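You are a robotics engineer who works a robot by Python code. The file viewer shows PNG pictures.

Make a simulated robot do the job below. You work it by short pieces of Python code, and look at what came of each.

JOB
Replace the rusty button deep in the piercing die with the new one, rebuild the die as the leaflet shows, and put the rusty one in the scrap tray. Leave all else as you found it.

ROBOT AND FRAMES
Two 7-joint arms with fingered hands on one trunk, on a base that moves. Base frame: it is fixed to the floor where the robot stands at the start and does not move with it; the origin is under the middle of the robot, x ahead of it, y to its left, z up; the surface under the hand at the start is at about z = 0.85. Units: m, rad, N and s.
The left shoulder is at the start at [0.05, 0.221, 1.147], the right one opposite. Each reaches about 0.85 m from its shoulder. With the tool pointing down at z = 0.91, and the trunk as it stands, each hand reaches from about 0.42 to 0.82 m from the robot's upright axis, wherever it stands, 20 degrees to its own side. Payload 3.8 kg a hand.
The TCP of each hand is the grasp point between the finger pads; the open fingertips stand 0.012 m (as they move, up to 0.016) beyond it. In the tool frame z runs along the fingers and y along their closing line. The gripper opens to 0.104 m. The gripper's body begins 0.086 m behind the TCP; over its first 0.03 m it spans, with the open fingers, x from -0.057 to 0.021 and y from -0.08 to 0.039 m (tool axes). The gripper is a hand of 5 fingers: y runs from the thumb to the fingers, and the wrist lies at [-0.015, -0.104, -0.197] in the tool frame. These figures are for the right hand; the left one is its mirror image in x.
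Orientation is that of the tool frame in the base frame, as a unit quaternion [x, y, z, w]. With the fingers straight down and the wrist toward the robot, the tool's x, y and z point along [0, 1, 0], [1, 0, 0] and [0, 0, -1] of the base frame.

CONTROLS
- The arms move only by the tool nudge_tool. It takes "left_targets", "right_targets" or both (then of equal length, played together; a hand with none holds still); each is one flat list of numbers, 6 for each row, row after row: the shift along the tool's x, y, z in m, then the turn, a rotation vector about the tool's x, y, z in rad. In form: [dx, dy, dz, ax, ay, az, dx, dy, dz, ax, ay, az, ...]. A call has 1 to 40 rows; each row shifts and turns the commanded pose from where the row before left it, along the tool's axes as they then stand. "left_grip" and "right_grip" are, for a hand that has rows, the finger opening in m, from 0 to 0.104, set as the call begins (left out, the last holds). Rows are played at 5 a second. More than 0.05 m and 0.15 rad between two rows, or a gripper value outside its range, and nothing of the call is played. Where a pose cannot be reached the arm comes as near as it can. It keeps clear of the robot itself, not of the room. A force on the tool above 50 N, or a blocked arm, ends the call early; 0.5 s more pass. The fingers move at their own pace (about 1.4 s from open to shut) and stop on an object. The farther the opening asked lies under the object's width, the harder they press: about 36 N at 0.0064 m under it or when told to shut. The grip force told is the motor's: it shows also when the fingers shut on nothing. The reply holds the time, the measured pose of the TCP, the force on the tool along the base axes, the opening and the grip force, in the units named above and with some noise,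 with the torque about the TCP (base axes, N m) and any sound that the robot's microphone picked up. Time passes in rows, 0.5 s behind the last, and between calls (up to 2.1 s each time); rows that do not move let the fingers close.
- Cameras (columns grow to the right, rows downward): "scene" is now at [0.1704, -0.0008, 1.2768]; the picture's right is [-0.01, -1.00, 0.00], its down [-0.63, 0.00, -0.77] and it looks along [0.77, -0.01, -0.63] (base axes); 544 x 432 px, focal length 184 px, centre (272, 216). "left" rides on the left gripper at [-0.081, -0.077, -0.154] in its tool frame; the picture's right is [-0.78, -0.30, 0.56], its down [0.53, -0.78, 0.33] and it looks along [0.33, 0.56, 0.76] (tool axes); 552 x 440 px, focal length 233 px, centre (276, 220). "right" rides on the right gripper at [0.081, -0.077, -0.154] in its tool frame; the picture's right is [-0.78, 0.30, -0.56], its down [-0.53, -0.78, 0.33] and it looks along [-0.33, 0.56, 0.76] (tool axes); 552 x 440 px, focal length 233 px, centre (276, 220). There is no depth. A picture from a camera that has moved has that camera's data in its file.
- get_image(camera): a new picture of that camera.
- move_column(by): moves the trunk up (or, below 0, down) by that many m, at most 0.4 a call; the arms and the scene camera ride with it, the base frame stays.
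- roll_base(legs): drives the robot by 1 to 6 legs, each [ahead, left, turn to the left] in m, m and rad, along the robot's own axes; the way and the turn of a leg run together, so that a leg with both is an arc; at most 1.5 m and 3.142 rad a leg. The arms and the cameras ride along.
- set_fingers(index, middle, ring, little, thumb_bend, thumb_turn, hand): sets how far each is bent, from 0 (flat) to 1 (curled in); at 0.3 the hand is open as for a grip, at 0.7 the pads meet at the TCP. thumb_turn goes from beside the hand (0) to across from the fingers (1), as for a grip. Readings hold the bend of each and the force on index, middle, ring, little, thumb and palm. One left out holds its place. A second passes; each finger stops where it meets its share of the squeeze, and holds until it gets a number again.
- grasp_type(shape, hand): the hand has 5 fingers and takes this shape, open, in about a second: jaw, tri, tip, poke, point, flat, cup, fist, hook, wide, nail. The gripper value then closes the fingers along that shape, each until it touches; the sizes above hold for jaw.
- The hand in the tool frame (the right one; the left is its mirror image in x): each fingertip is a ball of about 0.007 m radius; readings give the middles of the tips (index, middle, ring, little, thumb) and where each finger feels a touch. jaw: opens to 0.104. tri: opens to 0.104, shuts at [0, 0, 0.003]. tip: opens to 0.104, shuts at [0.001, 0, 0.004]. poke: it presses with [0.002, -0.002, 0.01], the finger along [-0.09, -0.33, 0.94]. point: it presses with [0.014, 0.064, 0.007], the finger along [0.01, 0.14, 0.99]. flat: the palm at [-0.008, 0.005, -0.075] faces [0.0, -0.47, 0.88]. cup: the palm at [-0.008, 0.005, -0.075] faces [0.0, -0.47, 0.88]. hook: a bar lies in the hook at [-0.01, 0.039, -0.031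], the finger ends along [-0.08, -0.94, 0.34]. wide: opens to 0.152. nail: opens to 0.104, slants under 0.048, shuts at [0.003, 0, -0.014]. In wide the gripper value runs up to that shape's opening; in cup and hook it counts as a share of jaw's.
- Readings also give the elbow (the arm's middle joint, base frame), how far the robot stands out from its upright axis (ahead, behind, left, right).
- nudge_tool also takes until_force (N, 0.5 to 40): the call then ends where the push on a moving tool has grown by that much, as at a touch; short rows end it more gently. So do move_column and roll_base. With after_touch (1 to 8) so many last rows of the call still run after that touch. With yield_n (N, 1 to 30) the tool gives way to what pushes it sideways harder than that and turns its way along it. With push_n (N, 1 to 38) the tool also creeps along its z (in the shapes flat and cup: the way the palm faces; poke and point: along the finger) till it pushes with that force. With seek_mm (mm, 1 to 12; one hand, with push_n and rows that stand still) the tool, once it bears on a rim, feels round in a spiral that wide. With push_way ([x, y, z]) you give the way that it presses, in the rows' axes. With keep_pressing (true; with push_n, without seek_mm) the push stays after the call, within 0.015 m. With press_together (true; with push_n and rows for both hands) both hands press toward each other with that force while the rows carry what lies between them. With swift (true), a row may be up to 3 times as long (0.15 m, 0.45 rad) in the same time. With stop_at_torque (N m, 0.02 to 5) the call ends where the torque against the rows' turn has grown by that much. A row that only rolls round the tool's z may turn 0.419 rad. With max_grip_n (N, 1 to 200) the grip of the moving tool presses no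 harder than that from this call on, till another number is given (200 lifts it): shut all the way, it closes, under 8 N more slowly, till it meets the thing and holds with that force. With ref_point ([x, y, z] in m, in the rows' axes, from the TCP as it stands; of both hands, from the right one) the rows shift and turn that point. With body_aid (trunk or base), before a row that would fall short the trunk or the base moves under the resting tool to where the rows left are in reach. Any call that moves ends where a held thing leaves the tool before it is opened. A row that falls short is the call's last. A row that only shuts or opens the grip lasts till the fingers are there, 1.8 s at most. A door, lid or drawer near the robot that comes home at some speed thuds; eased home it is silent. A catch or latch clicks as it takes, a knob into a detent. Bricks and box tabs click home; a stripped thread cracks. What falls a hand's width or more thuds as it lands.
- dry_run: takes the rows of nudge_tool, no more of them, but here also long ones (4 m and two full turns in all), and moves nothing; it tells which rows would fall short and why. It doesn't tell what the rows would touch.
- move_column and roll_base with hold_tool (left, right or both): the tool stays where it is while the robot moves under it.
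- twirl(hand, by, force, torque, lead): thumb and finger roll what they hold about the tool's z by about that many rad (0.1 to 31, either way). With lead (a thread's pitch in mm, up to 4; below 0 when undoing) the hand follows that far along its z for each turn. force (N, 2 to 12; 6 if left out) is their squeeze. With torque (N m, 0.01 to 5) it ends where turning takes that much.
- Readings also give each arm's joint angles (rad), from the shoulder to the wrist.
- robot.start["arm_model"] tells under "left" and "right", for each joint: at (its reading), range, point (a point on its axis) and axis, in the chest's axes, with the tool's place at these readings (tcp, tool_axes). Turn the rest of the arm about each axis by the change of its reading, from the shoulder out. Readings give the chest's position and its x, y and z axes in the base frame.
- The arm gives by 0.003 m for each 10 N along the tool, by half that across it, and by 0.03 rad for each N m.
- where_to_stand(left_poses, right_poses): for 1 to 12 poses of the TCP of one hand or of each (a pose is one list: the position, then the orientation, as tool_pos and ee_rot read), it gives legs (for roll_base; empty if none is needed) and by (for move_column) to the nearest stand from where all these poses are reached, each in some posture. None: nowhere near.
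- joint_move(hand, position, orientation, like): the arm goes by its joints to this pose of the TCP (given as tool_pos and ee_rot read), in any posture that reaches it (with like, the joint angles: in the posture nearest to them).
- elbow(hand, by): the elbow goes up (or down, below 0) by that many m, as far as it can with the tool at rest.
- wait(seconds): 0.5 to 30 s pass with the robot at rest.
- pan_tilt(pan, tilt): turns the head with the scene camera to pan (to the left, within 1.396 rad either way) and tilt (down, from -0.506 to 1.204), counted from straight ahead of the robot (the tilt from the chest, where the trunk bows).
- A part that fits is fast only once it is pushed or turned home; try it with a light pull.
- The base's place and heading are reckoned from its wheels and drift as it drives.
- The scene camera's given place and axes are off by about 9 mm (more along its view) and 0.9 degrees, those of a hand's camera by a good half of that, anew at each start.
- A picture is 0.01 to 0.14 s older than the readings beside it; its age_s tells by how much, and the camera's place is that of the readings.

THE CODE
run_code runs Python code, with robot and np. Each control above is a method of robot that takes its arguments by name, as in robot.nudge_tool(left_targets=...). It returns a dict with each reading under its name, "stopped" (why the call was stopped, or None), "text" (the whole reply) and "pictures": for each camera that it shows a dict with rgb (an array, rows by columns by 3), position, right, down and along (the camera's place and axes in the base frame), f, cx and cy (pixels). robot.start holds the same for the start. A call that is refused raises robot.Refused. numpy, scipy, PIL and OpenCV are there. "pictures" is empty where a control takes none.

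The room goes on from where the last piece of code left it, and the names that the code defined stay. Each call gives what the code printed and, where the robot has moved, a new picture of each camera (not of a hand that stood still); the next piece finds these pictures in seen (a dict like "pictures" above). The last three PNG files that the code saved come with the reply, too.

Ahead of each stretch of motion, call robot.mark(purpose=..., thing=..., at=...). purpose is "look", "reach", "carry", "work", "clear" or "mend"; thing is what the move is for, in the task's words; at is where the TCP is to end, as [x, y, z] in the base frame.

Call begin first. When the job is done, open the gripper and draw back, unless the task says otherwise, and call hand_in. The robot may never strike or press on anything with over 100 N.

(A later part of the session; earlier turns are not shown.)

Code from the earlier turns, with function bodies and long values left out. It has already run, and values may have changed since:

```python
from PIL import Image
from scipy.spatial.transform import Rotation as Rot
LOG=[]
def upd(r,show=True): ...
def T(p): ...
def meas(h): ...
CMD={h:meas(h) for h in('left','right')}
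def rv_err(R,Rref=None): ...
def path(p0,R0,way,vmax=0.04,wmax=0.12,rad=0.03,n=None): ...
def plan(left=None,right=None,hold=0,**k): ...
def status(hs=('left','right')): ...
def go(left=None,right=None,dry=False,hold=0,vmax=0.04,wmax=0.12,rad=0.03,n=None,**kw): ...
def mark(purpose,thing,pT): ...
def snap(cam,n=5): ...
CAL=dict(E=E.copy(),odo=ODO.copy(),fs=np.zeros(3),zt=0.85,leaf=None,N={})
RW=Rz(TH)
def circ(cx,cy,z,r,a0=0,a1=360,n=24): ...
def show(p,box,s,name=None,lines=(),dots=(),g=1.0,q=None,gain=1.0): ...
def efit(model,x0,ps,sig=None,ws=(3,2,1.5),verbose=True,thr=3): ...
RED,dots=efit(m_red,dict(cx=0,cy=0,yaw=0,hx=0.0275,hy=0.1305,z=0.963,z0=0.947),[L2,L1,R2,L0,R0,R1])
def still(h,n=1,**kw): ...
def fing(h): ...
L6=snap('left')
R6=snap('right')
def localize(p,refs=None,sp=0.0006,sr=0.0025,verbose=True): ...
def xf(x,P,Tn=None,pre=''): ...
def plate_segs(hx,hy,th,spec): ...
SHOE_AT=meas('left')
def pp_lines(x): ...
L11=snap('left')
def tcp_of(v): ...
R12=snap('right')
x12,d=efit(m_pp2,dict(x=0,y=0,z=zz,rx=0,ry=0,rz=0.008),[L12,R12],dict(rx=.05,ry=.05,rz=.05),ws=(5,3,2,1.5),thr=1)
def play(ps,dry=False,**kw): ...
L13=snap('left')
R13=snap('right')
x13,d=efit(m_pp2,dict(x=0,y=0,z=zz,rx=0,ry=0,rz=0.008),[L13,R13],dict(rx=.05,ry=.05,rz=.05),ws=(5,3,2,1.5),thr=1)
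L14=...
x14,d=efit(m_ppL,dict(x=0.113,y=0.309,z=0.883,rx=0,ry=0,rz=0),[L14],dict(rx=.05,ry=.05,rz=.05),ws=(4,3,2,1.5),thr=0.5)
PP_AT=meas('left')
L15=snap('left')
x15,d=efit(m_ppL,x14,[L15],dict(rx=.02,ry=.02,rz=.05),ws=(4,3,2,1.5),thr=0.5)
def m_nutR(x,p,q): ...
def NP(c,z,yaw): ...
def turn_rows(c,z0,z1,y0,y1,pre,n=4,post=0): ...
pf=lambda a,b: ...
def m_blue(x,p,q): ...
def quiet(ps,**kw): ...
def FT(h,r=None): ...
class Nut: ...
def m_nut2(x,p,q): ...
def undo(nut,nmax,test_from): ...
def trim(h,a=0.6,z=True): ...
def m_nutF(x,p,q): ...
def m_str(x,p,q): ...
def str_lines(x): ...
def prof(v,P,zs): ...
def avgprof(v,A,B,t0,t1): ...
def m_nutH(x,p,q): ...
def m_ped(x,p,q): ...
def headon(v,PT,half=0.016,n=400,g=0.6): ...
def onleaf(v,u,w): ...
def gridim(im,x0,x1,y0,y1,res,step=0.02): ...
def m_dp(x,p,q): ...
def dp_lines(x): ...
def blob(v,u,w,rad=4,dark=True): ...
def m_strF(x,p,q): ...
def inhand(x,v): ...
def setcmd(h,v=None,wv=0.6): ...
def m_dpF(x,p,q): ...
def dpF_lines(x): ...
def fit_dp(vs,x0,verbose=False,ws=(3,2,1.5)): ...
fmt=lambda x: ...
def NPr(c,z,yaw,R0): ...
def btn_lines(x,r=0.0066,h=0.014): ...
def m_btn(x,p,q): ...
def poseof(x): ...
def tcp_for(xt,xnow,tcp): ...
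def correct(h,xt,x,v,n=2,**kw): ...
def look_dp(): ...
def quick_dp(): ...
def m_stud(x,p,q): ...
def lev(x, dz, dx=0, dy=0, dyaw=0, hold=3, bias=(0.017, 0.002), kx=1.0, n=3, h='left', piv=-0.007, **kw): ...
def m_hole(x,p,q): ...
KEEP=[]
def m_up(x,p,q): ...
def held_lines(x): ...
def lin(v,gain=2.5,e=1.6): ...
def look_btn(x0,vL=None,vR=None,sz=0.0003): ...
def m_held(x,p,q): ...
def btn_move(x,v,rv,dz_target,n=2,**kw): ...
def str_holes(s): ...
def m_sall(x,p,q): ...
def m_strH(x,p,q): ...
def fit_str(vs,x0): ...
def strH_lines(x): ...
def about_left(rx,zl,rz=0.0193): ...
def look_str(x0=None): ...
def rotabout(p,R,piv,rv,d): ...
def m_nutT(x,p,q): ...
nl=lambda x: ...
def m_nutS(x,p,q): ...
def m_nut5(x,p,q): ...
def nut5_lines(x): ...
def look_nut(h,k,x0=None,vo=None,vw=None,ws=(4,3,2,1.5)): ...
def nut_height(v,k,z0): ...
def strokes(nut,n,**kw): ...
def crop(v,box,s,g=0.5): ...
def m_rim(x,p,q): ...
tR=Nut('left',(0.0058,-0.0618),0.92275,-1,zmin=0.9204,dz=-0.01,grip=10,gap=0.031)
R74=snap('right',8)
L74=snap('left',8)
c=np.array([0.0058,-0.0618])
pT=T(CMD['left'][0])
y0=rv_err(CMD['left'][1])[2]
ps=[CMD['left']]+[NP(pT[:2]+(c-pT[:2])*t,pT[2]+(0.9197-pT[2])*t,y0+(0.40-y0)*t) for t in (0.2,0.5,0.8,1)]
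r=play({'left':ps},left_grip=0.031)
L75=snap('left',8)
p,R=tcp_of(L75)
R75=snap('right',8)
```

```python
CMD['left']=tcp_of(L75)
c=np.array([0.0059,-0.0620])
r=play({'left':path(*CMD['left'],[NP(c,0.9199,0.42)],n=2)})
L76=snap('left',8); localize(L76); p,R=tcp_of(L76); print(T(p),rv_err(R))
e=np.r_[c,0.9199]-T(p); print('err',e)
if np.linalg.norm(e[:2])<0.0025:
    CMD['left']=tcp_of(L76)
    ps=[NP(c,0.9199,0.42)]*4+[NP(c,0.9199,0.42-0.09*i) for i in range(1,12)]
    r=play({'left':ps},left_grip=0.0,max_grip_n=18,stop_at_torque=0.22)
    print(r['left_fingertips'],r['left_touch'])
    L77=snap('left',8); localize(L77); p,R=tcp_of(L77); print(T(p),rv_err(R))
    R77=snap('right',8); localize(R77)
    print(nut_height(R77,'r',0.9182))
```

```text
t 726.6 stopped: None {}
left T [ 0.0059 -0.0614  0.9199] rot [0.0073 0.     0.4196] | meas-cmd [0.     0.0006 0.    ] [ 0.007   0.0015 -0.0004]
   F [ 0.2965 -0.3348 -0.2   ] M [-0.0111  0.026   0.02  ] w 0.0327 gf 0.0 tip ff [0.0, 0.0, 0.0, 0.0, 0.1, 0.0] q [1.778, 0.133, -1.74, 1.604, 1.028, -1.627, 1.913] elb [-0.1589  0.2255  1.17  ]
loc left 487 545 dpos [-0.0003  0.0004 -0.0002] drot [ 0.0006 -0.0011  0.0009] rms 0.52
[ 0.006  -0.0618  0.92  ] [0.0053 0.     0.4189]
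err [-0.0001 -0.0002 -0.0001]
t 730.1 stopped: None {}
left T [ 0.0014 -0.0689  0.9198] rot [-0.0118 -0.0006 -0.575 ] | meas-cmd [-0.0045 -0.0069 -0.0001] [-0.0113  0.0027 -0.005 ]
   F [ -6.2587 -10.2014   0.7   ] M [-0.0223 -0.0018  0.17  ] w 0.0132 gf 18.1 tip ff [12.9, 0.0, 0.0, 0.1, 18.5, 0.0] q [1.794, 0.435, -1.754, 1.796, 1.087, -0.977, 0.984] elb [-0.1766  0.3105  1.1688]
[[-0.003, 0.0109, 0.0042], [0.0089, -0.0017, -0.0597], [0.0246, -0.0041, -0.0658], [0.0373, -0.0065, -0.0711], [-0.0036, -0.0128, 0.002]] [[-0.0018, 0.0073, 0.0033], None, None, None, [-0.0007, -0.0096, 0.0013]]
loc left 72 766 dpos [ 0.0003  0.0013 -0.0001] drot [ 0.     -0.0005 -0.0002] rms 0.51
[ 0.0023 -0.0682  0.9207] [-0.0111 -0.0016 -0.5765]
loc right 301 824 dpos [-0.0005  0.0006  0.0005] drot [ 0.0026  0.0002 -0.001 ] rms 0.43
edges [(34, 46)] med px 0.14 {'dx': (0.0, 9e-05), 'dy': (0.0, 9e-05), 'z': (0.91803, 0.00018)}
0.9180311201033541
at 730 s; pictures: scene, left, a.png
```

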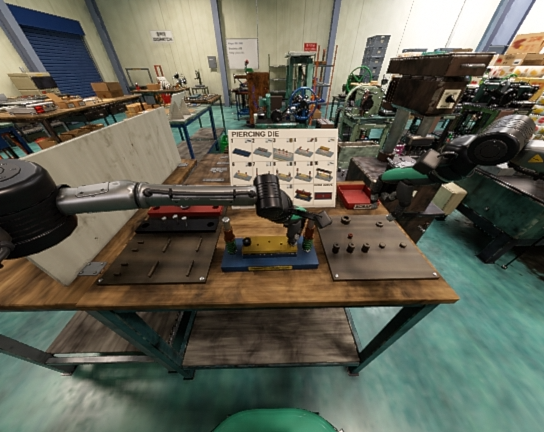

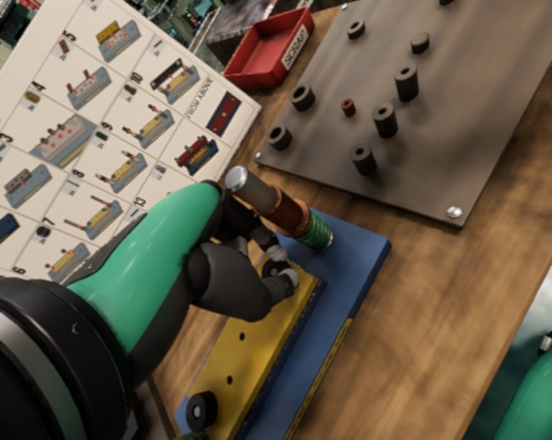

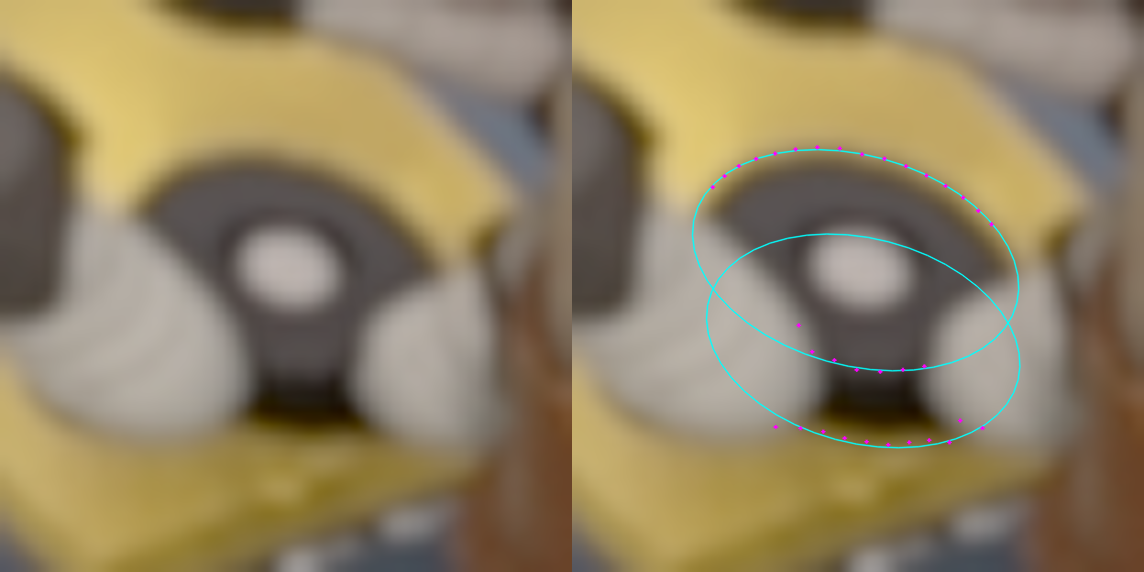

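```python
n=0
for i,r_ in enumerate(LOG[:140]):
    t=r_.get('time_s')
    for h in ('right','left'):
        if r_.get(h+'_shape') in ('tip','nail') and r_.get(h+'_gripper_force',0)>3 and h+'_tool_pos' in r_:
            pT=T(np.array(r_[h+'_tool_pos']))
            if pT[2]<0.93 and abs(pT[1])<0.1:
                Rm=Rot.from_quat(r_[h+'_ee_rot']).as_matrix()
                print(i,t,h,pT.round(4),'yaw',rv_err(Rm)[2].round(2),'F',(RW.T@np.array(r_[h+'_force'])).round(1),'Mz',r_[h+'_wrist_torque'][2],'w',r_[h+'_width'],'gf',r_[h+'_gripper_force'],(r_['stopped'] or '')[:70])
```

```text
28 143.3 left [ 0.0052 -0.0655  0.9215] yaw 0.68 F [ 7.1 -3.5 -0.8] Mz -0.02 w 0.018 gf 9.5 
30 149.2 left [ 0.0035 -0.0633  0.921 ] yaw 0.69 F [ 3.7 -3.6  0.3] Mz -0.05 w 0.0206 gf 10.1 
32 154.8 left [ 0.0044 -0.0634  0.9205] yaw 0.68 F [ 3.5 -0.4 -0.7] Mz 0.0 w 0.0177 gf 9.5 
34 159.7 left [ 0.0044 -0.064   0.9223] yaw 0.69 F [ 4.8 -2.6  0.4] Mz -0.04 w 0.0199 gf 10.3 
36 165.1 left [ 0.0051 -0.0602  0.9217] yaw 0.68 F [ 2.1 -0.5  0.1] Mz -0.02 w 0.0149 gf 10.3 
38 169.8 left [ 0.0044 -0.0625  0.921 ] yaw 0.68 F [ 1.5 -0.9 -0.5] Mz 0.0 w 0.0182 gf 9.8 
40 174.7 left [ 0.0055 -0.063   0.9217] yaw 0.67 F [ 2.2  0.5 -0.4] Mz -0.01 w 0.018 gf 9.9 
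42 179.1 left [ 0.0052 -0.0619  0.9197] yaw 0.69 F [ 0.8  0.4 -1. ] Mz 0.02 w 0.0205 gf 9.7 
44 183.8 left [ 0.0051 -0.0616  0.9216] yaw 0.68 F [ 0.5 -0.2  1.1] Mz -0.04 w 0.019 gf 3.6 
46 188.6 left [ 0.004  -0.0617  0.9213] yaw 0.69 F [0.8 0.4 0.1] Mz -0.03 w 0.0186 gf 10.5 
48 193.6 left [ 0.0051 -0.0603  0.9216] yaw 0.68 F [1.9 0.2 0. ] Mz -0.04 w 0.0184 gf 4.6 
50 198.7 left [ 0.0051 -0.0603  0.9214] yaw 0.68 F [0.5 1.4 1.7] Mz -0.02 w 0.0195 gf 9.9 
52 203.2 left [ 0.0053 -0.0621  0.9212] yaw 0.68 F [1.5 1.5 0.6] Mz -0.03 w 0.0168 gf 10.0 
54 208.0 left [ 0.0041 -0.0617  0.9219] yaw 0.69 F [-1.1 -1.6  0.2] Mz -0.01 w 0.0218 gf 9.9 
56 212.8 left [ 0.0046 -0.0622  0.9221] yaw 0.68 F [-0.7 -0.1  0.7] Mz -0.02 w 0.021 gf 10.0 
58 217.4 left [ 0.0045 -0.0608  0.9227] yaw 0.68 F [-0.5  0.4 -0.2] Mz -0.01 w 0.0189 gf 9.8 
60 221.8 left [ 0.0047 -0.0607  0.9238] yaw 0.69 F [0.1 0.9 1. ] Mz 0.02 w 0.0166 gf 5.8 
62 226.2 left [ 0.0052 -0.0618  0.9234] yaw 0.68 F [ 0.5 -0.  -0.1] Mz -0.01 w 0.0204 gf 9.7 
64 230.8 left [ 0.0054 -0.0614  0.9236] yaw 0.68 F [0.3 0.1 0.1] Mz -0.01 w 0.0165 gf 9.9 
66 235.6 left [ 0.0049 -0.0622  0.9237] yaw 0.68 F [-0.2 -0.  -0.5] Mz 0.0 w 0.016 gf 10.2 
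68 240.4 left [ 0.0056 -0.0615  0.9243] yaw 0.68 F [ 0.4  1.2 -0.2] Mz 0.03 w 0.0149 gf 10.4 
70 245.1 left [ 0.004  -0.0611  0.9244] yaw 0.68 F [ 0.3 -0.7  0.5] Mz 0.03 w 0.0203 gf 4.7 
72 249.9 left [ 0.0039 -0.0618  0.9254] yaw 0.68 F [-0.2  0.9 -0.4] Mz -0.01 w 0.0177 gf 4.3 
74 254.8 left [ 0.0058 -0.0608  0.9274] yaw 0.68 F [ 0.9  0.3 -0.1] Mz 0.0 w 0.016 gf 10.2 
83 272.2 right [0.0028 0.0649 0.9215] yaw 0.68 F [-2.9  1.8 -0.2] Mz 0.02 w 0.0178 gf 18.2 
85 277.1 right [0.0038 0.0659 0.9218] yaw 0.68 F [-2.4  0.2  0.6] Mz 0.0 w 0.0191 gf 9.9 
87 281.7 right [0.0036 0.0652 0.9219] yaw 0.68 F [-0.8  0.7 -0.3] Mz -0.02 w 0.0178 gf 10.1 
89 286.3 right [0.0036 0.0655 0.9219] yaw 0.68 F [-2.3  0.3  1.7] Mz -0.03 w 0.0174 gf 10.2 
91 290.8 right [0.0023 0.0649 0.9214] yaw 0.68 F [-1.1  1.2  0.8] Mz -0.02 w 0.0179 gf 10.0 
93 295.3 right [0.0048 0.0657 0.9229] yaw 0.68 F [-1.9  0.6  0.8] Mz -0.01 w 0.0175 gf 10.5 
95 300.1 right [0.0025 0.0651 0.9225] yaw 0.68 F [-2.6 -0.3  0.3] Mz -0.01 w 0.0159 gf 9.9 
97 304.7 right [0.0023 0.0648 0.9225] yaw 0.69 F [-1.1  1.8  0.3] Mz 0.0 w 0.0202 gf 10.3 
99 309.3 right [0.0034 0.0646 0.9223] yaw 0.68 F [ 1.3  0.5 -0.6] Mz -0.01 w 0.0178 gf 10.1 
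101 313.6 right [0.0044 0.067  0.9226] yaw 0.69 F [1.9 0.5 0.5] Mz -0.02 w 0.0172 gf 10.2 
103 318.4 right [0.0038 0.0657 0.9209] yaw 0.68 F [-0.7 -1.   0.1] Mz -0.03 w 0.0209 gf 10.0 
105 322.7 right [0.0031 0.066  0.9214] yaw 0.68 F [0.4 1.1 1.1] Mz -0.05 w 0.0204 gf 4.6 
107 327.6 right [0.0027 0.0653 0.9212] yaw 0.68 F [ 1.1 -0.8 -1.3] Mz -0.01 w 0.0189 gf 10.6 
109 332.5 right [0.0036 0.0654 0.922 ] yaw 0.68 F [ 1.9  1.8 -3.3] Mz -0.05 w 0.02 gf 10.1 
111 337.6 right [0.0039 0.065  0.9214] yaw 0.68 F [-1.  -0.4 -3.5] Mz 0.0 w 0.0191 gf 9.7 
113 342.4 right [0.0033 0.0655 0.9226] yaw 0.68 F [-1.3  0.6 -3.2] Mz -0.02 w 0.0178 gf 10.1 
115 347.3 right [0.0037 0.0652 0.9223] yaw 0.68 F [ 0.1  1.9 -3.4] Mz -0.04 w 0.0175 gf 9.9 
117 352.4 right [0.0031 0.0647 0.9229] yaw 0.68 F [ 0.2 -0.1 -0.5] Mz 0.0 w 0.0199 gf 9.9 
118 353.5 right [0.0018 0.0638 0.9245] yaw 0.68 F [-1.   0.4 -2. ] Mz 0.0 w 0.0193 gf 10.5 stopped in row 3 (right hand): the force on the tool changed by as muc
120 358.3 right [0.0031 0.0657 0.9234] yaw 0.68 F [ 0.9  1.5 -5.5] Mz -0.06 w 0.0187 gf 10.0 
122 364.4 right [0.0028 0.0655 0.926 ] yaw 0.68 F [ 0.6  1.2 -0.6] Mz 0.02 w 0.0188 gf 9.4
at 730 s; pictures: none, as the robot has not moved
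```

```python
print(PP_AT, SHOE_AT, fmt(RED), fmt(x12), fmt(x13), fmt(x14), fmt(x15))
for i,r_ in enumerate(LOG[:24]):
    if 'left_tool_pos' in r_:
        Rm=Rot.from_quat(r_['left_ee_rot']).as_matrix()
        print(i,r_.get('time_s'),T(np.array(r_['left_tool_pos'])).round(4),rv_err(Rm).round(3),'F',(RW.T@np.array(r_['left_force'])).round(1),'M',(RW.T@np.array(r_['left_wrist_torque'])).round(2),'w',r_['left_width'],r_.get('left_finger forces'))
```

```text
(array([0.5623, 0.3691, 0.8785]), array([[-0.3612,  0.9323, -0.0214],
       [ 0.9321,  0.3616,  0.0219],
       [ 0.0281, -0.012 , -0.9995]])) (array([0.6485, 0.405 , 0.8823]), array([[-0.3638,  0.9314, -0.0135],
       [ 0.9308,  0.3641,  0.0334],
       [ 0.036 , -0.0004, -0.9994]])) {'cx': -0.0003, 'cy': 0.0002, 'yaw': -0.0009, 'hx': 0.0277, 'hy': 0.1313, 'z': 0.9646, 'z0': 0.9452} {'x': -0.0007, 'y': 0.001, 'z': 0.9595, 'rx': -0.0169, 'ry': -0.0119, 'rz': 0.0045} {'x': -0.0003, 'y': 0.0017, 'z': 1.0276, 'rx': -0.0139, 'ry': -0.0265, 'rz': 0.019} {'x': 0.1118, 'y': 0.3105, 'z': 0.8829, 'rx': -0.014, 'ry': 0.0156, 'rz': -0.0084} {'x': 0.1115, 'y': 0.3111, 'z': 0.8833, 'rx': -0.011, 'ry': 0.011, 'rz': -0.0021}
0 1.9 [0.0081 0.2809 1.0109] [ 0.002  0.001 -0.001] F [-0.4 -0.6  0.1] M [ 0.01 -0.02 -0.02] w 0.1036 [0.0, 0.1, 0.0, 0.0, 0.1, 0.0]
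1 4.1 [ 0.0015 -0.0016  1.0446] [0.003 0.002 0.   ] F [-0.2 -0.6  0.7] M [0.02 0.02 0.01] w 0.0847 [0.0, 0.0, 0.1, 0.0, 0.0, 0.0]
2 5.8 [-0.0007 -0.0011  0.9589] [-0.003 -0.002  0.002] F [ 0.5  0.1 -0.3] M [ 0.01 -0.    0.01] w 0.0727 [0.0, 0.0, 0.1, 0.1, 0.1, 0.0]
3 7.5 [ 0.0002 -0.0015  0.9584] [-0.001  0.002  0.002] F [ 3.2 -0.7  0.3] M [ 0.03 -0.09 -0.06] w 0.0462 [7.1, 4.8, 1.3, 0.7, 10.3, 0.0]
4 8.4 [-0.0002 -0.0016  0.9584] [-0.001  0.002 -0.003] F [3.  0.6 0.5] M [ 0.03 -0.04 -0.23] w 0.0416 [19.6, 11.9, 4.7, 1.6, 34.4, 0.0]
5 10.0 [0.0008 0.0002 0.9725] [-0.007 -0.    -0.003] F [ 1.6 -0.4 -9.4] M [-0.08 -0.   -0.2 ] w 0.04 [18.4, 10.8, 4.5, 2.0, 34.4, 0.1]
6 13.8 [0.0007 0.0005 1.0354] [0.04  0.001 0.002] F [-0.5 -0.4 -8. ] M [-0.05  0.01  0.  ] w 0.0397 [18.4, 11.4, 5.0, 0.8, 34.7, 0.1]
7 17.3 [0.2043 0.3109 0.8963] [ 0.038  0.001 -0.01 ] F [ 0.3 -0.6 -8.4] M [-0.01  0.    0.01] w 0.0395 [18.5, 11.3, 4.9, 0.1, 34.7, 0.0]
8 19.2 [0.2036 0.3111 0.8842] [ 0.037  0.003 -0.01 ] F [ 0.4 -0.1 -5.8] M [-0.07  0.04 -0.03] w 0.0395 [19.1, 11.5, 5.2, 0.0, 35.2, 0.0]
9 20.3 [0.2035 0.31   0.8823] [ 0.036  0.    -0.01 ] F [-0.6  0.4  0. ] M [-0.01 -0.01 -0.02] w 0.0731 [0.0, 0.0, 0.1, 0.0, 0.0, 0.0]
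10 24.3 [ 0.0012 -0.0007  0.9423] [ 0.003 -0.001  0.   ] F [-0.2  0.2  0.2] M [-0.03 -0.01 -0.01] w 0.0749 [0.1, 0.1, 0.0, 0.1, 0.0, 0.0]
11 26.5 [-0.003  -0.0012  0.9449] [-0.004 -0.001 -0.003] F [-1.7  0.7 -0.6] M [ 0.04  0.02 -0.11] w 0.0445 [17.1, 10.4, 4.9, 0.0, 34.1, 0.0]
12 28.4 [-0.002  -0.0003  0.9593] [-0.007  0.007 -0.008] F [  1.6  -3.5 -14.5] M [-0.11  0.09 -0.22] w 0.0435 [17.9, 10.2, 4.7, 0.1, 32.0, 0.0]
13 32.4 [-0.0012  0.0002  1.0278] [ 0.004  0.001 -0.005] F [  0.2  -0.3 -13.3] M [-0.02  0.09  0.01] w 0.0431 [18.2, 9.8, 4.8, 0.0, 32.8, 0.1]
14 36.5 [0.1125 0.3074 0.9191] [ 0.026  0.015 -0.014] F [ -0.8   0.1 -14.2] M [-0.09  0.04 -0.03] w 0.043 [18.1, 10.1, 5.6, 0.1, 33.7, 0.1]
15 39.4 [0.1104 0.3082 0.8831] [ 0.026  0.015 -0.015] F [ -0.1  -0.4 -10.3] M [-0.04 -0.03 -0.05] w 0.0435 [17.7, 10.3, 5.3, 0.0, 33.1, 0.0]
16 40.4 [0.1104 0.3082 0.8828] [ 0.027  0.011 -0.015] F [-0.5  0.4 -4.8] M [-0.06 -0.01 -0.1 ] w 0.0435 [18.0, 10.5, 5.4, 0.0, 33.5, 0.0]
17 43.9 [0.1101 0.3089 0.8785] [ 0.028  0.012 -0.013] F [-0.7 -0.5  0.1] M [-0.01 -0.02  0.05] w 0.0709 [0.0, 0.0, 0.0, 0.0, 0.1, 0.1]
18 47.2 [-0.0017 -0.0649  1.0232] [ 0.006 -0.001 -0.003] F [0.5 0.2 0.1] M [0.01 0.04 0.01] w 0.0709 [0.0, 0.0, 0.0, 0.0, 0.0, 0.0]
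19 48.1 [-0.0003 -0.0635  1.0231] [-0.001  0.002 -0.003] F [-0.7  0.2 -0.1] M [ 0.   -0.02 -0.02] w 0.0977 [0.0, 0.0, 0.0, 0.1, 0.0, 0.0]
20 57.4 [-0.0009 -0.063   0.9303] [-0.001  0.002 -0.003] F [-0.   0.8  0.2] M [-0.02 -0.01 -0.02] w 0.0306 [0.0, 0.1, 0.0, 0.1, 0.0, 0.1]
21 59.2 [-0.0004 -0.066   0.9208] [ 0.     0.    -0.005] F [-0.2 -0.5  1.3] M [ 0.   -0.04 -0.01] w 0.0341 [0.9, 0.0, 0.0, 0.0, 0.1, 0.0]
22 59.9 [-0.0008 -0.0625  0.9196] [ 0.     0.    -0.005] F [ 0.3  0.5 -0.1] M [-0.   -0.01  0.04] w 0.0377 [0.0, 0.0, 0.0, 0.0, 0.0, 0.0]
23 129.9 [ 0.0049 -0.0619  0.9245] [-0.105 -0.02   1.059] F [-0.1  0.5 -1.2] M [ 0.04 -0.01  0.01] w 0.0694 [0.0, 0.0, 0.1, 0.1, 0.0, 0.0]
at 730 s; pictures: none, as the robot has not moved
```

```python
u8=lambda v:np.clip(v['rgb'],0,255).astype(np.uint8)
Image.fromarray(np.vstack([np.hstack([u8(L11),u8(L13)]),np.hstack([u8(L14),u8(L15)])])).save('a.png')
Image.fromarray(np.vstack([np.hstack([u8(R12),u8(R13)]),np.hstack([u8(R6),u8(L6)])])).save('b.png')
```

```text
at 730 s; pictures: a.png, b.png
```

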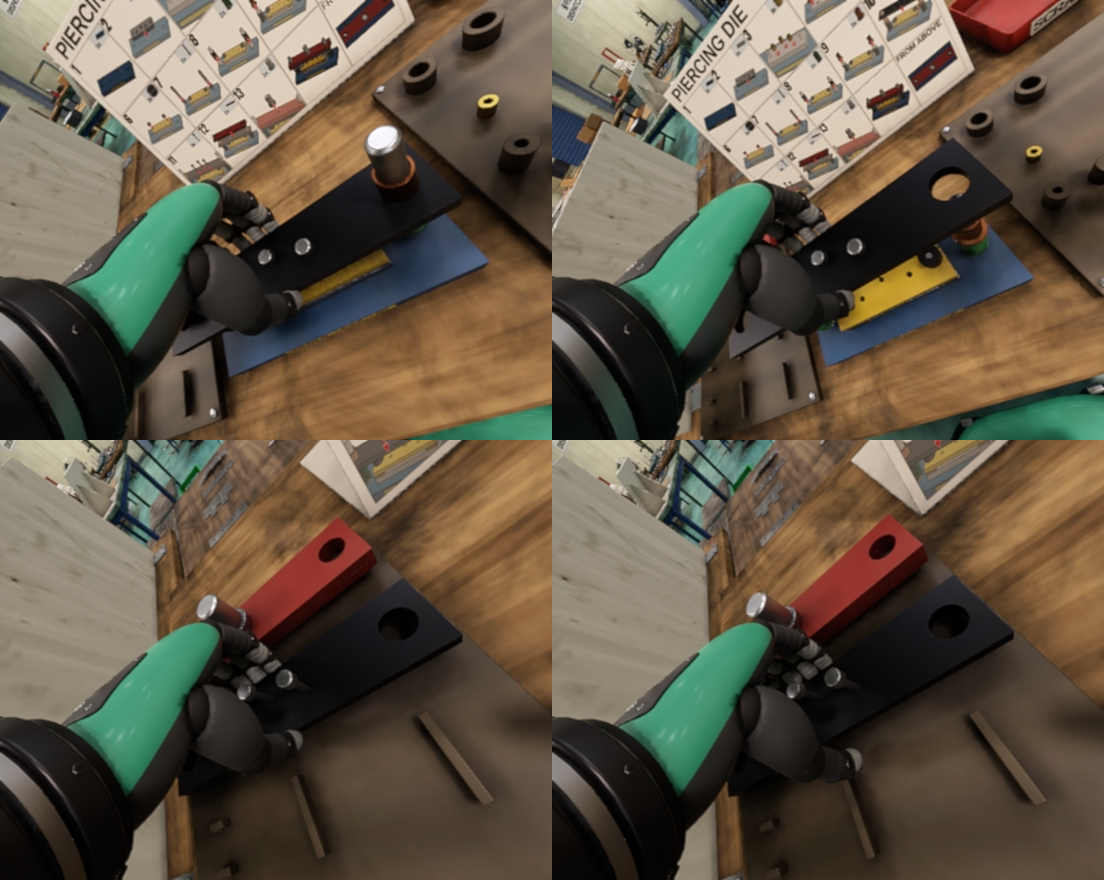

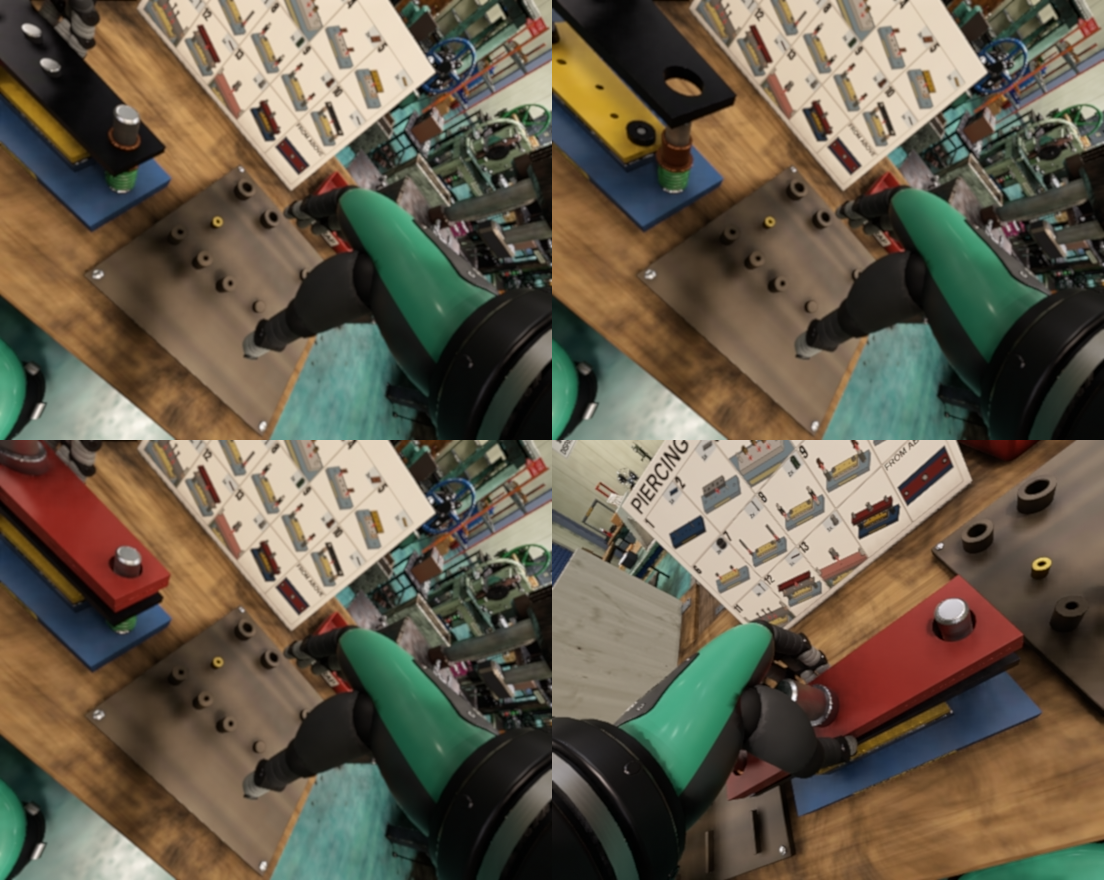

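```python
print(T(CMD['left'][0]),rv_err(CMD['left'][1]))
c=T(CMD['left'][0])[:2]; y0=rv_err(CMD['left'][1])[2]
way=[NP(c+[0,0.002],0.975,y0+0.05),NP((0.03,0.02),1.03,-0.3),NP((0.09,0.19),1.03,-0.08),NP((0.1115,0.309),0.965,0)]
ps=plan(way,None,vmax=0.042,rad=0.04); ps['left']=[CMD['left']]*2+ps['left']
for p,R in ps['left']: print(T(p).round(3),rv_err(R).round(2))
play(ps,dry=True)
```

```text
[ 0.0059 -0.062   0.9199] [ 0.    0.   -0.57]
[ 0.006 -0.062  0.92 ] [ 0.    0.   -0.57]
[ 0.006 -0.062  0.92 ] [ 0.    0.   -0.57]
[ 0.006 -0.061  0.936] [ 0.    0.   -0.55]
[ 0.007 -0.057  0.968] [ 0.    0.   -0.52]
[ 0.015 -0.031  0.995] [ 0.    0.   -0.44]
[0.025 0.002 1.017] [ 0.    0.   -0.35]
[0.037 0.038 1.028] [ 0.    0.   -0.28]
[0.05  0.077 1.03 ] [ 0.    0.   -0.23]
[0.064 0.116 1.03 ] [ 0.    0.   -0.18]
[0.078 0.155 1.03 ] [ 0.    0.   -0.13]
[0.089 0.193 1.024] [ 0.    0.   -0.08]
[0.097 0.23  1.008] [ 0.    0.   -0.05]
[0.104 0.266 0.989] [ 0.    0.   -0.03]
[0.109 0.295 0.973] [ 0.    0.   -0.01]
[0.112 0.309 0.965] [0. 0. 0.]
15 rows: every row is in reach
at 730 s; pictures: scene
```

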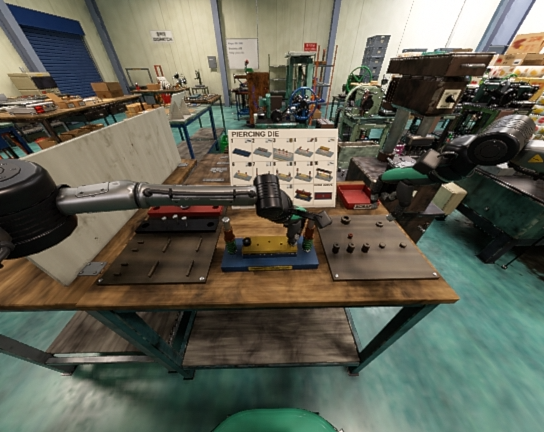

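```python
mark('clear','right knurled nut',[c[0],c[1],0.92])
r=still('left',1,left_grip=0.032)
mark('reach','black punch plate',[0.1115,0.309,0.880])
r=go(left=way,vmax=0.042,rad=0.04)
r=upd(robot.grasp_type(shape='jaw',hand='left'),show=False); status(['left']); fing('left')
L78=snap('left',8); localize(L78); p,R=tcp_of(L78); print(T(p),rv_err(R))
R78=snap('right',8); localize(R78); print(nut_height(R78,'r',0.9182))
xp=dict(x15)
show(L78,(160,100,500,400),3,'b.png',lines=pp_lines(xp)[:8],g=0.6)
```

```text
t 731.8 stopped: None {'left_mean force': [-3.74, -3.26, -0.64], 'right_mean force': [0.09, 0.06, -0.17]}
left T [ 0.0023 -0.067   0.9212] rot [-0.0118 -0.0006 -0.5765] | meas-cmd [-0.0036 -0.005   0.0013] [-0.0114  0.0027 -0.0065]
   F [-0.2047 -0.241   1.2   ] M [ 0.0019  0.0316 -0.01  ] w 0.032 gf 0.1 tip ff [0.1, 0.1, 0.0, 0.0, 0.0, 0.0] q [1.792, 0.435, -1.751, 1.796, 1.087, -0.979, 0.981] elb [-0.1766  0.3105  1.1688]
t 735.1 stopped: None {}
left T [0.1119 0.3083 0.9639] rot [-0.0067  0.0027 -0.0026] | meas-cmd [ 0.0004 -0.0007 -0.0011] [-0.0067  0.0027 -0.0026]
   F [-0.1845  0.6131  0.4   ] M [-0.0297 -0.0204  0.    ] w 0.0311 gf 0.1 tip ff [0.1, 0.1, 0.0, 0.0, 0.0, 0.1] q [1.861, 1.093, -1.724, 1.62, 1.283, -0.997, 0.63] elb [-0.2924  0.4653  1.1676]
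left T [0.1117 0.3084 0.9638] rot [-0.0067  0.0027 -0.0026] | meas-cmd [ 0.0002 -0.0006 -0.0012] [-0.0067  0.0027 -0.0026]
   F [0.0938 0.5012 0.    ] M [ 0.0037  0.0093 -0.01  ] w 0.0934 gf 0.0 jaw ff [0.0, 0.1, 0.0, 0.1, 0.0, 0.0] q [1.861, 1.093, -1.724, 1.62, 1.281, -0.997, 0.63] elb [-0.2924  0.4653  1.1676]
tips [[-0.0053, 0.0574, 0.0027], [0.0108, 0.0526, 0.0045], [0.0269, 0.0505, 0.0023], [0.0445, 0.049, -0.0151], [0.0002, -0.0595, 0.0025]] touch None bend [0.32, 0.35, 0.36, 0.4, 0.34, 0.98]
loc left 116 117 dpos [-0.0005 -0.001  -0.0005] drot [-0.0029  0.0004  0.0004] rms 0.75
[0.1109 0.308  0.9624] [-0.009  -0.0001 -0.0052]
loc right 578 828 dpos [ 0.     -0.0001  0.0014] drot [ 0.0002  0.0009 -0.0008] rms 0.4
edges [(44, 46)] med px 0.25 {'dx': (-2e-05, 9e-05), 'dy': (2e-05, 9e-05), 'z': (0.91782, 0.00018)}
0.9178167328317101
at 743 s; pictures: scene, left, a.png, b.png
```

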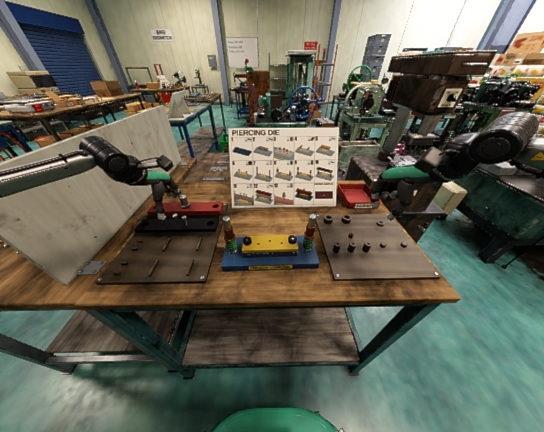

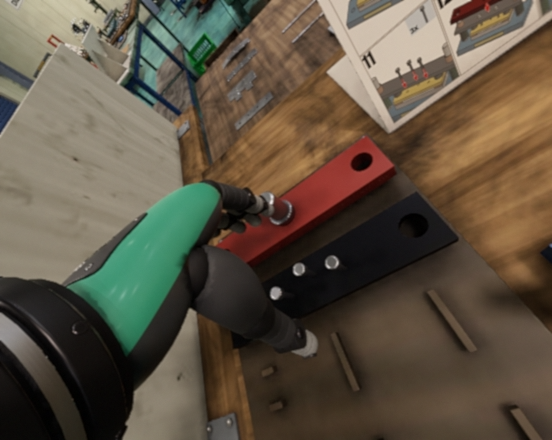

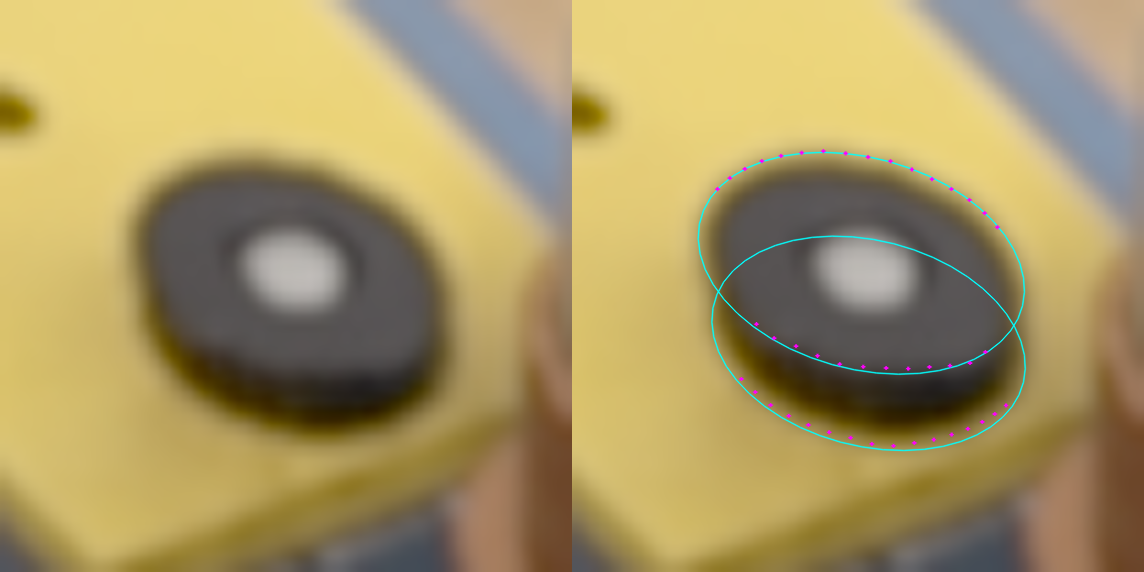

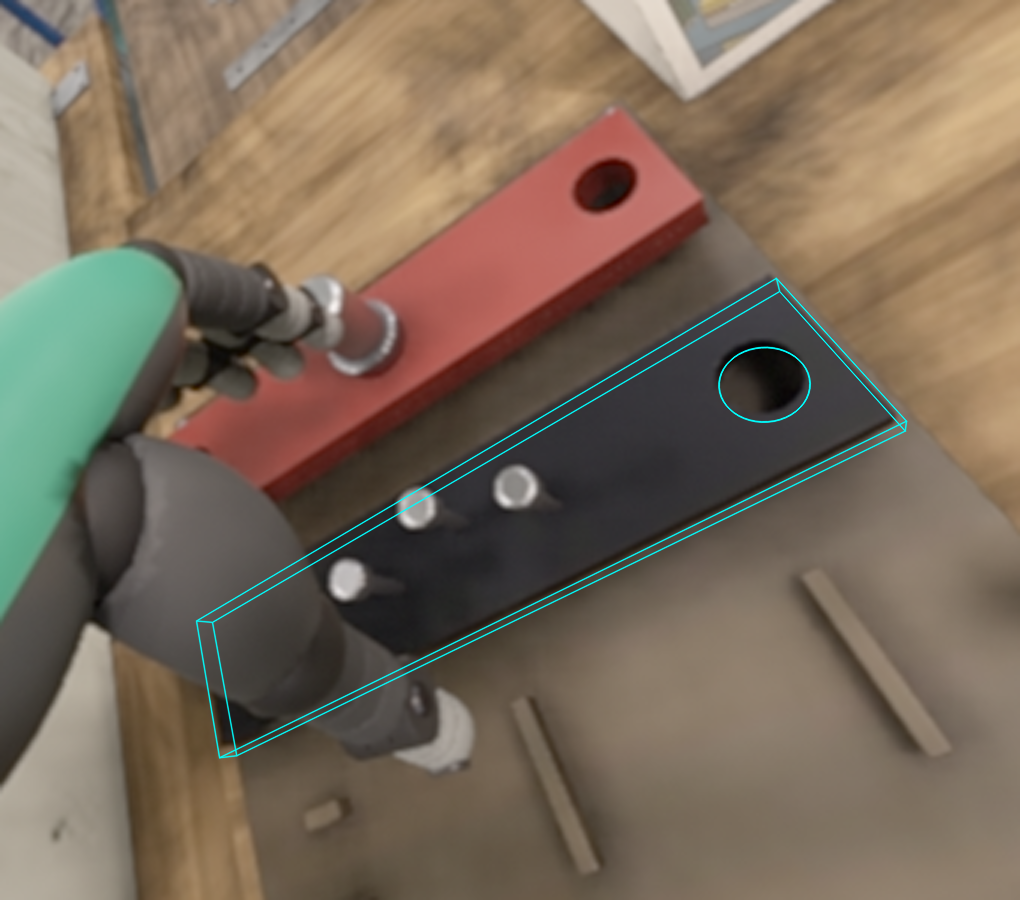

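```python
def m_ppR(x,p,q):
    L=plate_segs(.0277,.1315,.0102,[('fl','fr',25,.42,.98),('FR','BR',12,.05,.95),('BR','BL',20,.02,.42),('FL','BL',4,.03,.2),('FL','FR',15,.45,.98),('fl','fr',3,.02,.08)])+[circ(0,-.1095,0,.0123,-60,100,10)]
    return [xf(x,*l) for l in L]
xp,pts=efit(m_ppR,dict(x=0.1125,y=0.311,z=0.8815,rx=0,ry=0,rz=0),[lin(L78,6)],sig=dict(x=.003,y=.003,z=.0007,rx=.003,ry=.005,rz=.02),ws=(4,3,2,1.5),thr=0.3)
show(L78,(160,100,500,400),3,'b.png',lines=pp_lines(xp)[:8],dots=pts[0],g=0.6)
print(xp, T(meas('left')[0]))
```

```text
edges [(34, 89)] med px 0.05 {'x': (0.11245, 0.00014), 'y': (0.31098, 0.00012), 'z': (0.88113, 0.00032), 'rx': (-0.00028, 0.00259), 'ry': (-6e-05, 0.00487), 'rz': (0.00097, 0.00162)}
{'x': np.float64(0.11245352274231739), 'y': np.float64(0.310980283900982), 'z': np.float64(0.881133897895956), 'rx': np.float64(-0.00027643598992482327), 'ry': np.float64(-6.331526616067283e-05), 'rz': np.float64(0.0009726712749557534)} [0.1117 0.3084 0.9638]
at 743 s; pictures: b.png
```

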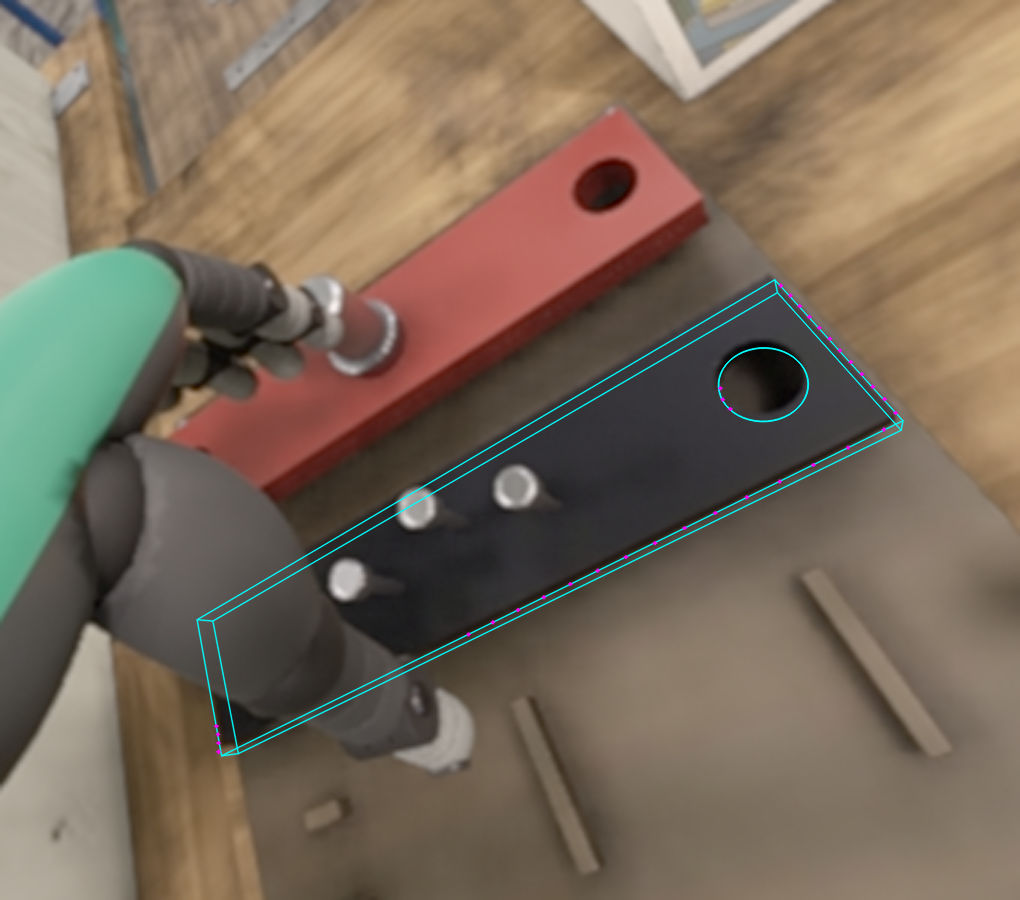

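```python
xp,pts=efit(m_ppR,dict(x=0.1152,y=0.311,z=0.8815,rx=0,ry=0,rz=0),[lin(L78,6)],sig=dict(x=.003,y=.003,z=.0007,rx=.003,ry=.005,rz=.02),ws=(4,3,2,1.5),thr=0.3)
show(L78,(160,100,500,400),3,'b.png',lines=pp_lines(xp)[:8],dots=pts[0],g=0.6)
print(fmt(xp))
# same without localisation
q=dict(L78); KEEP.append(q); CAL['N'][id(q)]=np.zeros(6)
xq,_=efit(m_ppR,dict(xp),[lin(q,6)],sig=dict(x=.003,y=.003,z=.0007,rx=.003,ry=.005,rz=.02),ws=(4,3,2,1.5),thr=0.3); print(fmt(xq),T(tcp_of(q)[0]),rv_err(tcp_of(q)[1]))
print(inhand(xp,L78),inhand(xq,q),inhand(x13,L13),inhand(x14,L14),inhand(x15,L15))
```

```text
edges [(79, 89)] med px 0.1 {'x': (0.11448, 9e-05), 'y': (0.31119, 9e-05), 'z': (0.88187, 0.00024), 'rx': (-0.00483, 0.00218), 'ry': (-0.00409, 0.00421), 'rz': (0.00073, 0.00106)}
{'x': 0.1145, 'y': 0.3112, 'z': 0.8819, 'rx': -0.0048, 'ry': -0.0041, 'rz': 0.0007}
edges [(79, 89)] med px 0.09 {'x': (0.11515, 9e-05), 'y': (0.31296, 9e-05), 'z': (0.88259, 0.00021), 'rx': (-0.00598, 0.00208), 'ry': (-0.00508, 0.00421), 'rz': (-0.00078, 0.00104)}
{'x': 0.1151, 'y': 0.313, 'z': 0.8826, 'rx': -0.006, 'ry': -0.0051, 'rz': -0.0008} [0.1115 0.3094 0.9632] [-0.006  -0.0005 -0.0057]
(array([ 0.0036,  0.0039, -0.0805]), array([ 0.0041, -0.004 ,  0.006 ])) (array([ 0.0036,  0.004 , -0.0806]), array([ 0.    , -0.0046,  0.0049])) (array([0.001 , 0.0015, 0.0009]), array([-0.0194, -0.0247,  0.0237])) (array([0.0008, 0.0024, 0.001 ]), array([-0.0414,  0.0017,  0.0065])) (array([0.0009, 0.0024, 0.0039]), array([-0.042 , -0.0024,  0.012 ]))
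at 743 s; pictures: b.png
```

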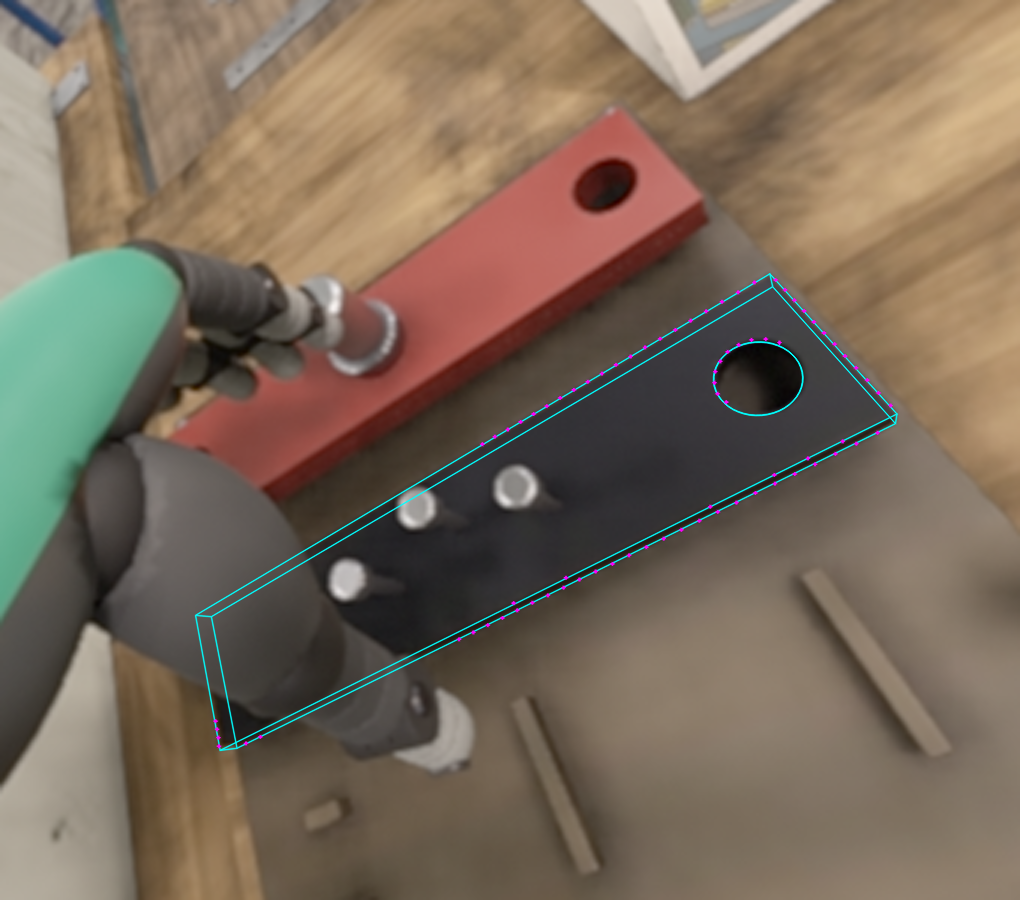

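```python
CMD['left']=tcp_of(L78)
g=(0.1135,0.3100)
r=go(left=[NP(g,0.93,-0.014),NP(g,0.8790,-0.014)],vmax=0.02,left_grip=0.070,max_grip_n=200,until_force=None) if False else go(left=[NP(g,0.93,-0.014),NP(g,0.8790,-0.014)],vmax=0.02,left_grip=0.070,max_grip_n=200)
fing('left')
L79=snap('left',8); localize(L79); p,R=tcp_of(L79); print(T(p),rv_err(R))
def m_ppG(x,p,q):
    L=plate_segs(.0277,.1315,.0102,[('fl','fr',25,.6,.98),('FR','BR',12,.05,.95),('BR','BL',20,.02,.36),('FL','BL',4,.03,.2),('FL','FR',15,.6,.98),('fl','fr',8,.02,.2)])+[circ(0,-.1095,0,.0123,-60,100,10)]
    return [xf(x,*l) for l in L]
x79,pts=efit(m_ppG,dict(xp),[lin(L79,6)],sig=dict(x=.003,y=.003,z=.001,rx=.005,ry=.005,rz=.02),ws=(5,4,3,2,1.5),thr=0.3)
show(L79,(160,100,500,400),3,'b.png',lines=pp_lines(x79)[:8],dots=pts[0],g=0.6)
print(fmt(x79),inhand(x79,L79))
```

```text
t 746.9 stopped: None {}
left T [0.1138 0.3084 0.8804] rot [ 0.0033  0.0022 -0.0126] | meas-cmd [ 0.0003 -0.0016  0.0014] [0.0033 0.0022 0.0014]
   F [-0.4276 -0.2592 -1.1   ] M [-0.0186  0.0075 -0.01  ] w 0.0691 gf 0.1 jaw ff [0.0, 0.1, 0.0, 0.1, 0.0, 0.1] q [1.744, 1.063, -1.805, 1.585, 1.173, -0.829, 0.703] elb [-0.2834  0.4575  1.1451]
tips [[-0.0065, 0.0421, 0.0044], [0.0111, 0.0416, 0.0039], [0.0274, 0.0421, -0.0004], [0.0419, 0.0427, -0.0125], [-0.0002, -0.0427, 0.0028]] touch None bend [0.43, 0.43, 0.43, 0.43, 0.43, 0.99]
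loc left 72 5 dpos [-0.0014 -0.0009 -0.0011] drot [-0.0018 -0.0022 -0.0016] rms 0.71
[0.1131 0.3075 0.8802] [ 0.0025  0.0012 -0.016 ]
edges [(92, 94)] med px 0.18 {'x': (0.11415, 8e-05), 'y': (0.31152, 0.00011), 'z': (0.8827, 0.00013), 'rx': (-0.00951, 0.00189), 'ry': (-0.00246, 0.00405), 'rz': (-0.00276, 0.00102)}
{'x': 0.1142, 'y': 0.3115, 'z': 0.8827, 'rx': -0.0095, 'ry': -0.0025, 'rz': -0.0028} (array([0.001 , 0.004 , 0.0025]), array([-0.012 , -0.0037,  0.0132]))
at 747 s; pictures: scene, left, b.png
```

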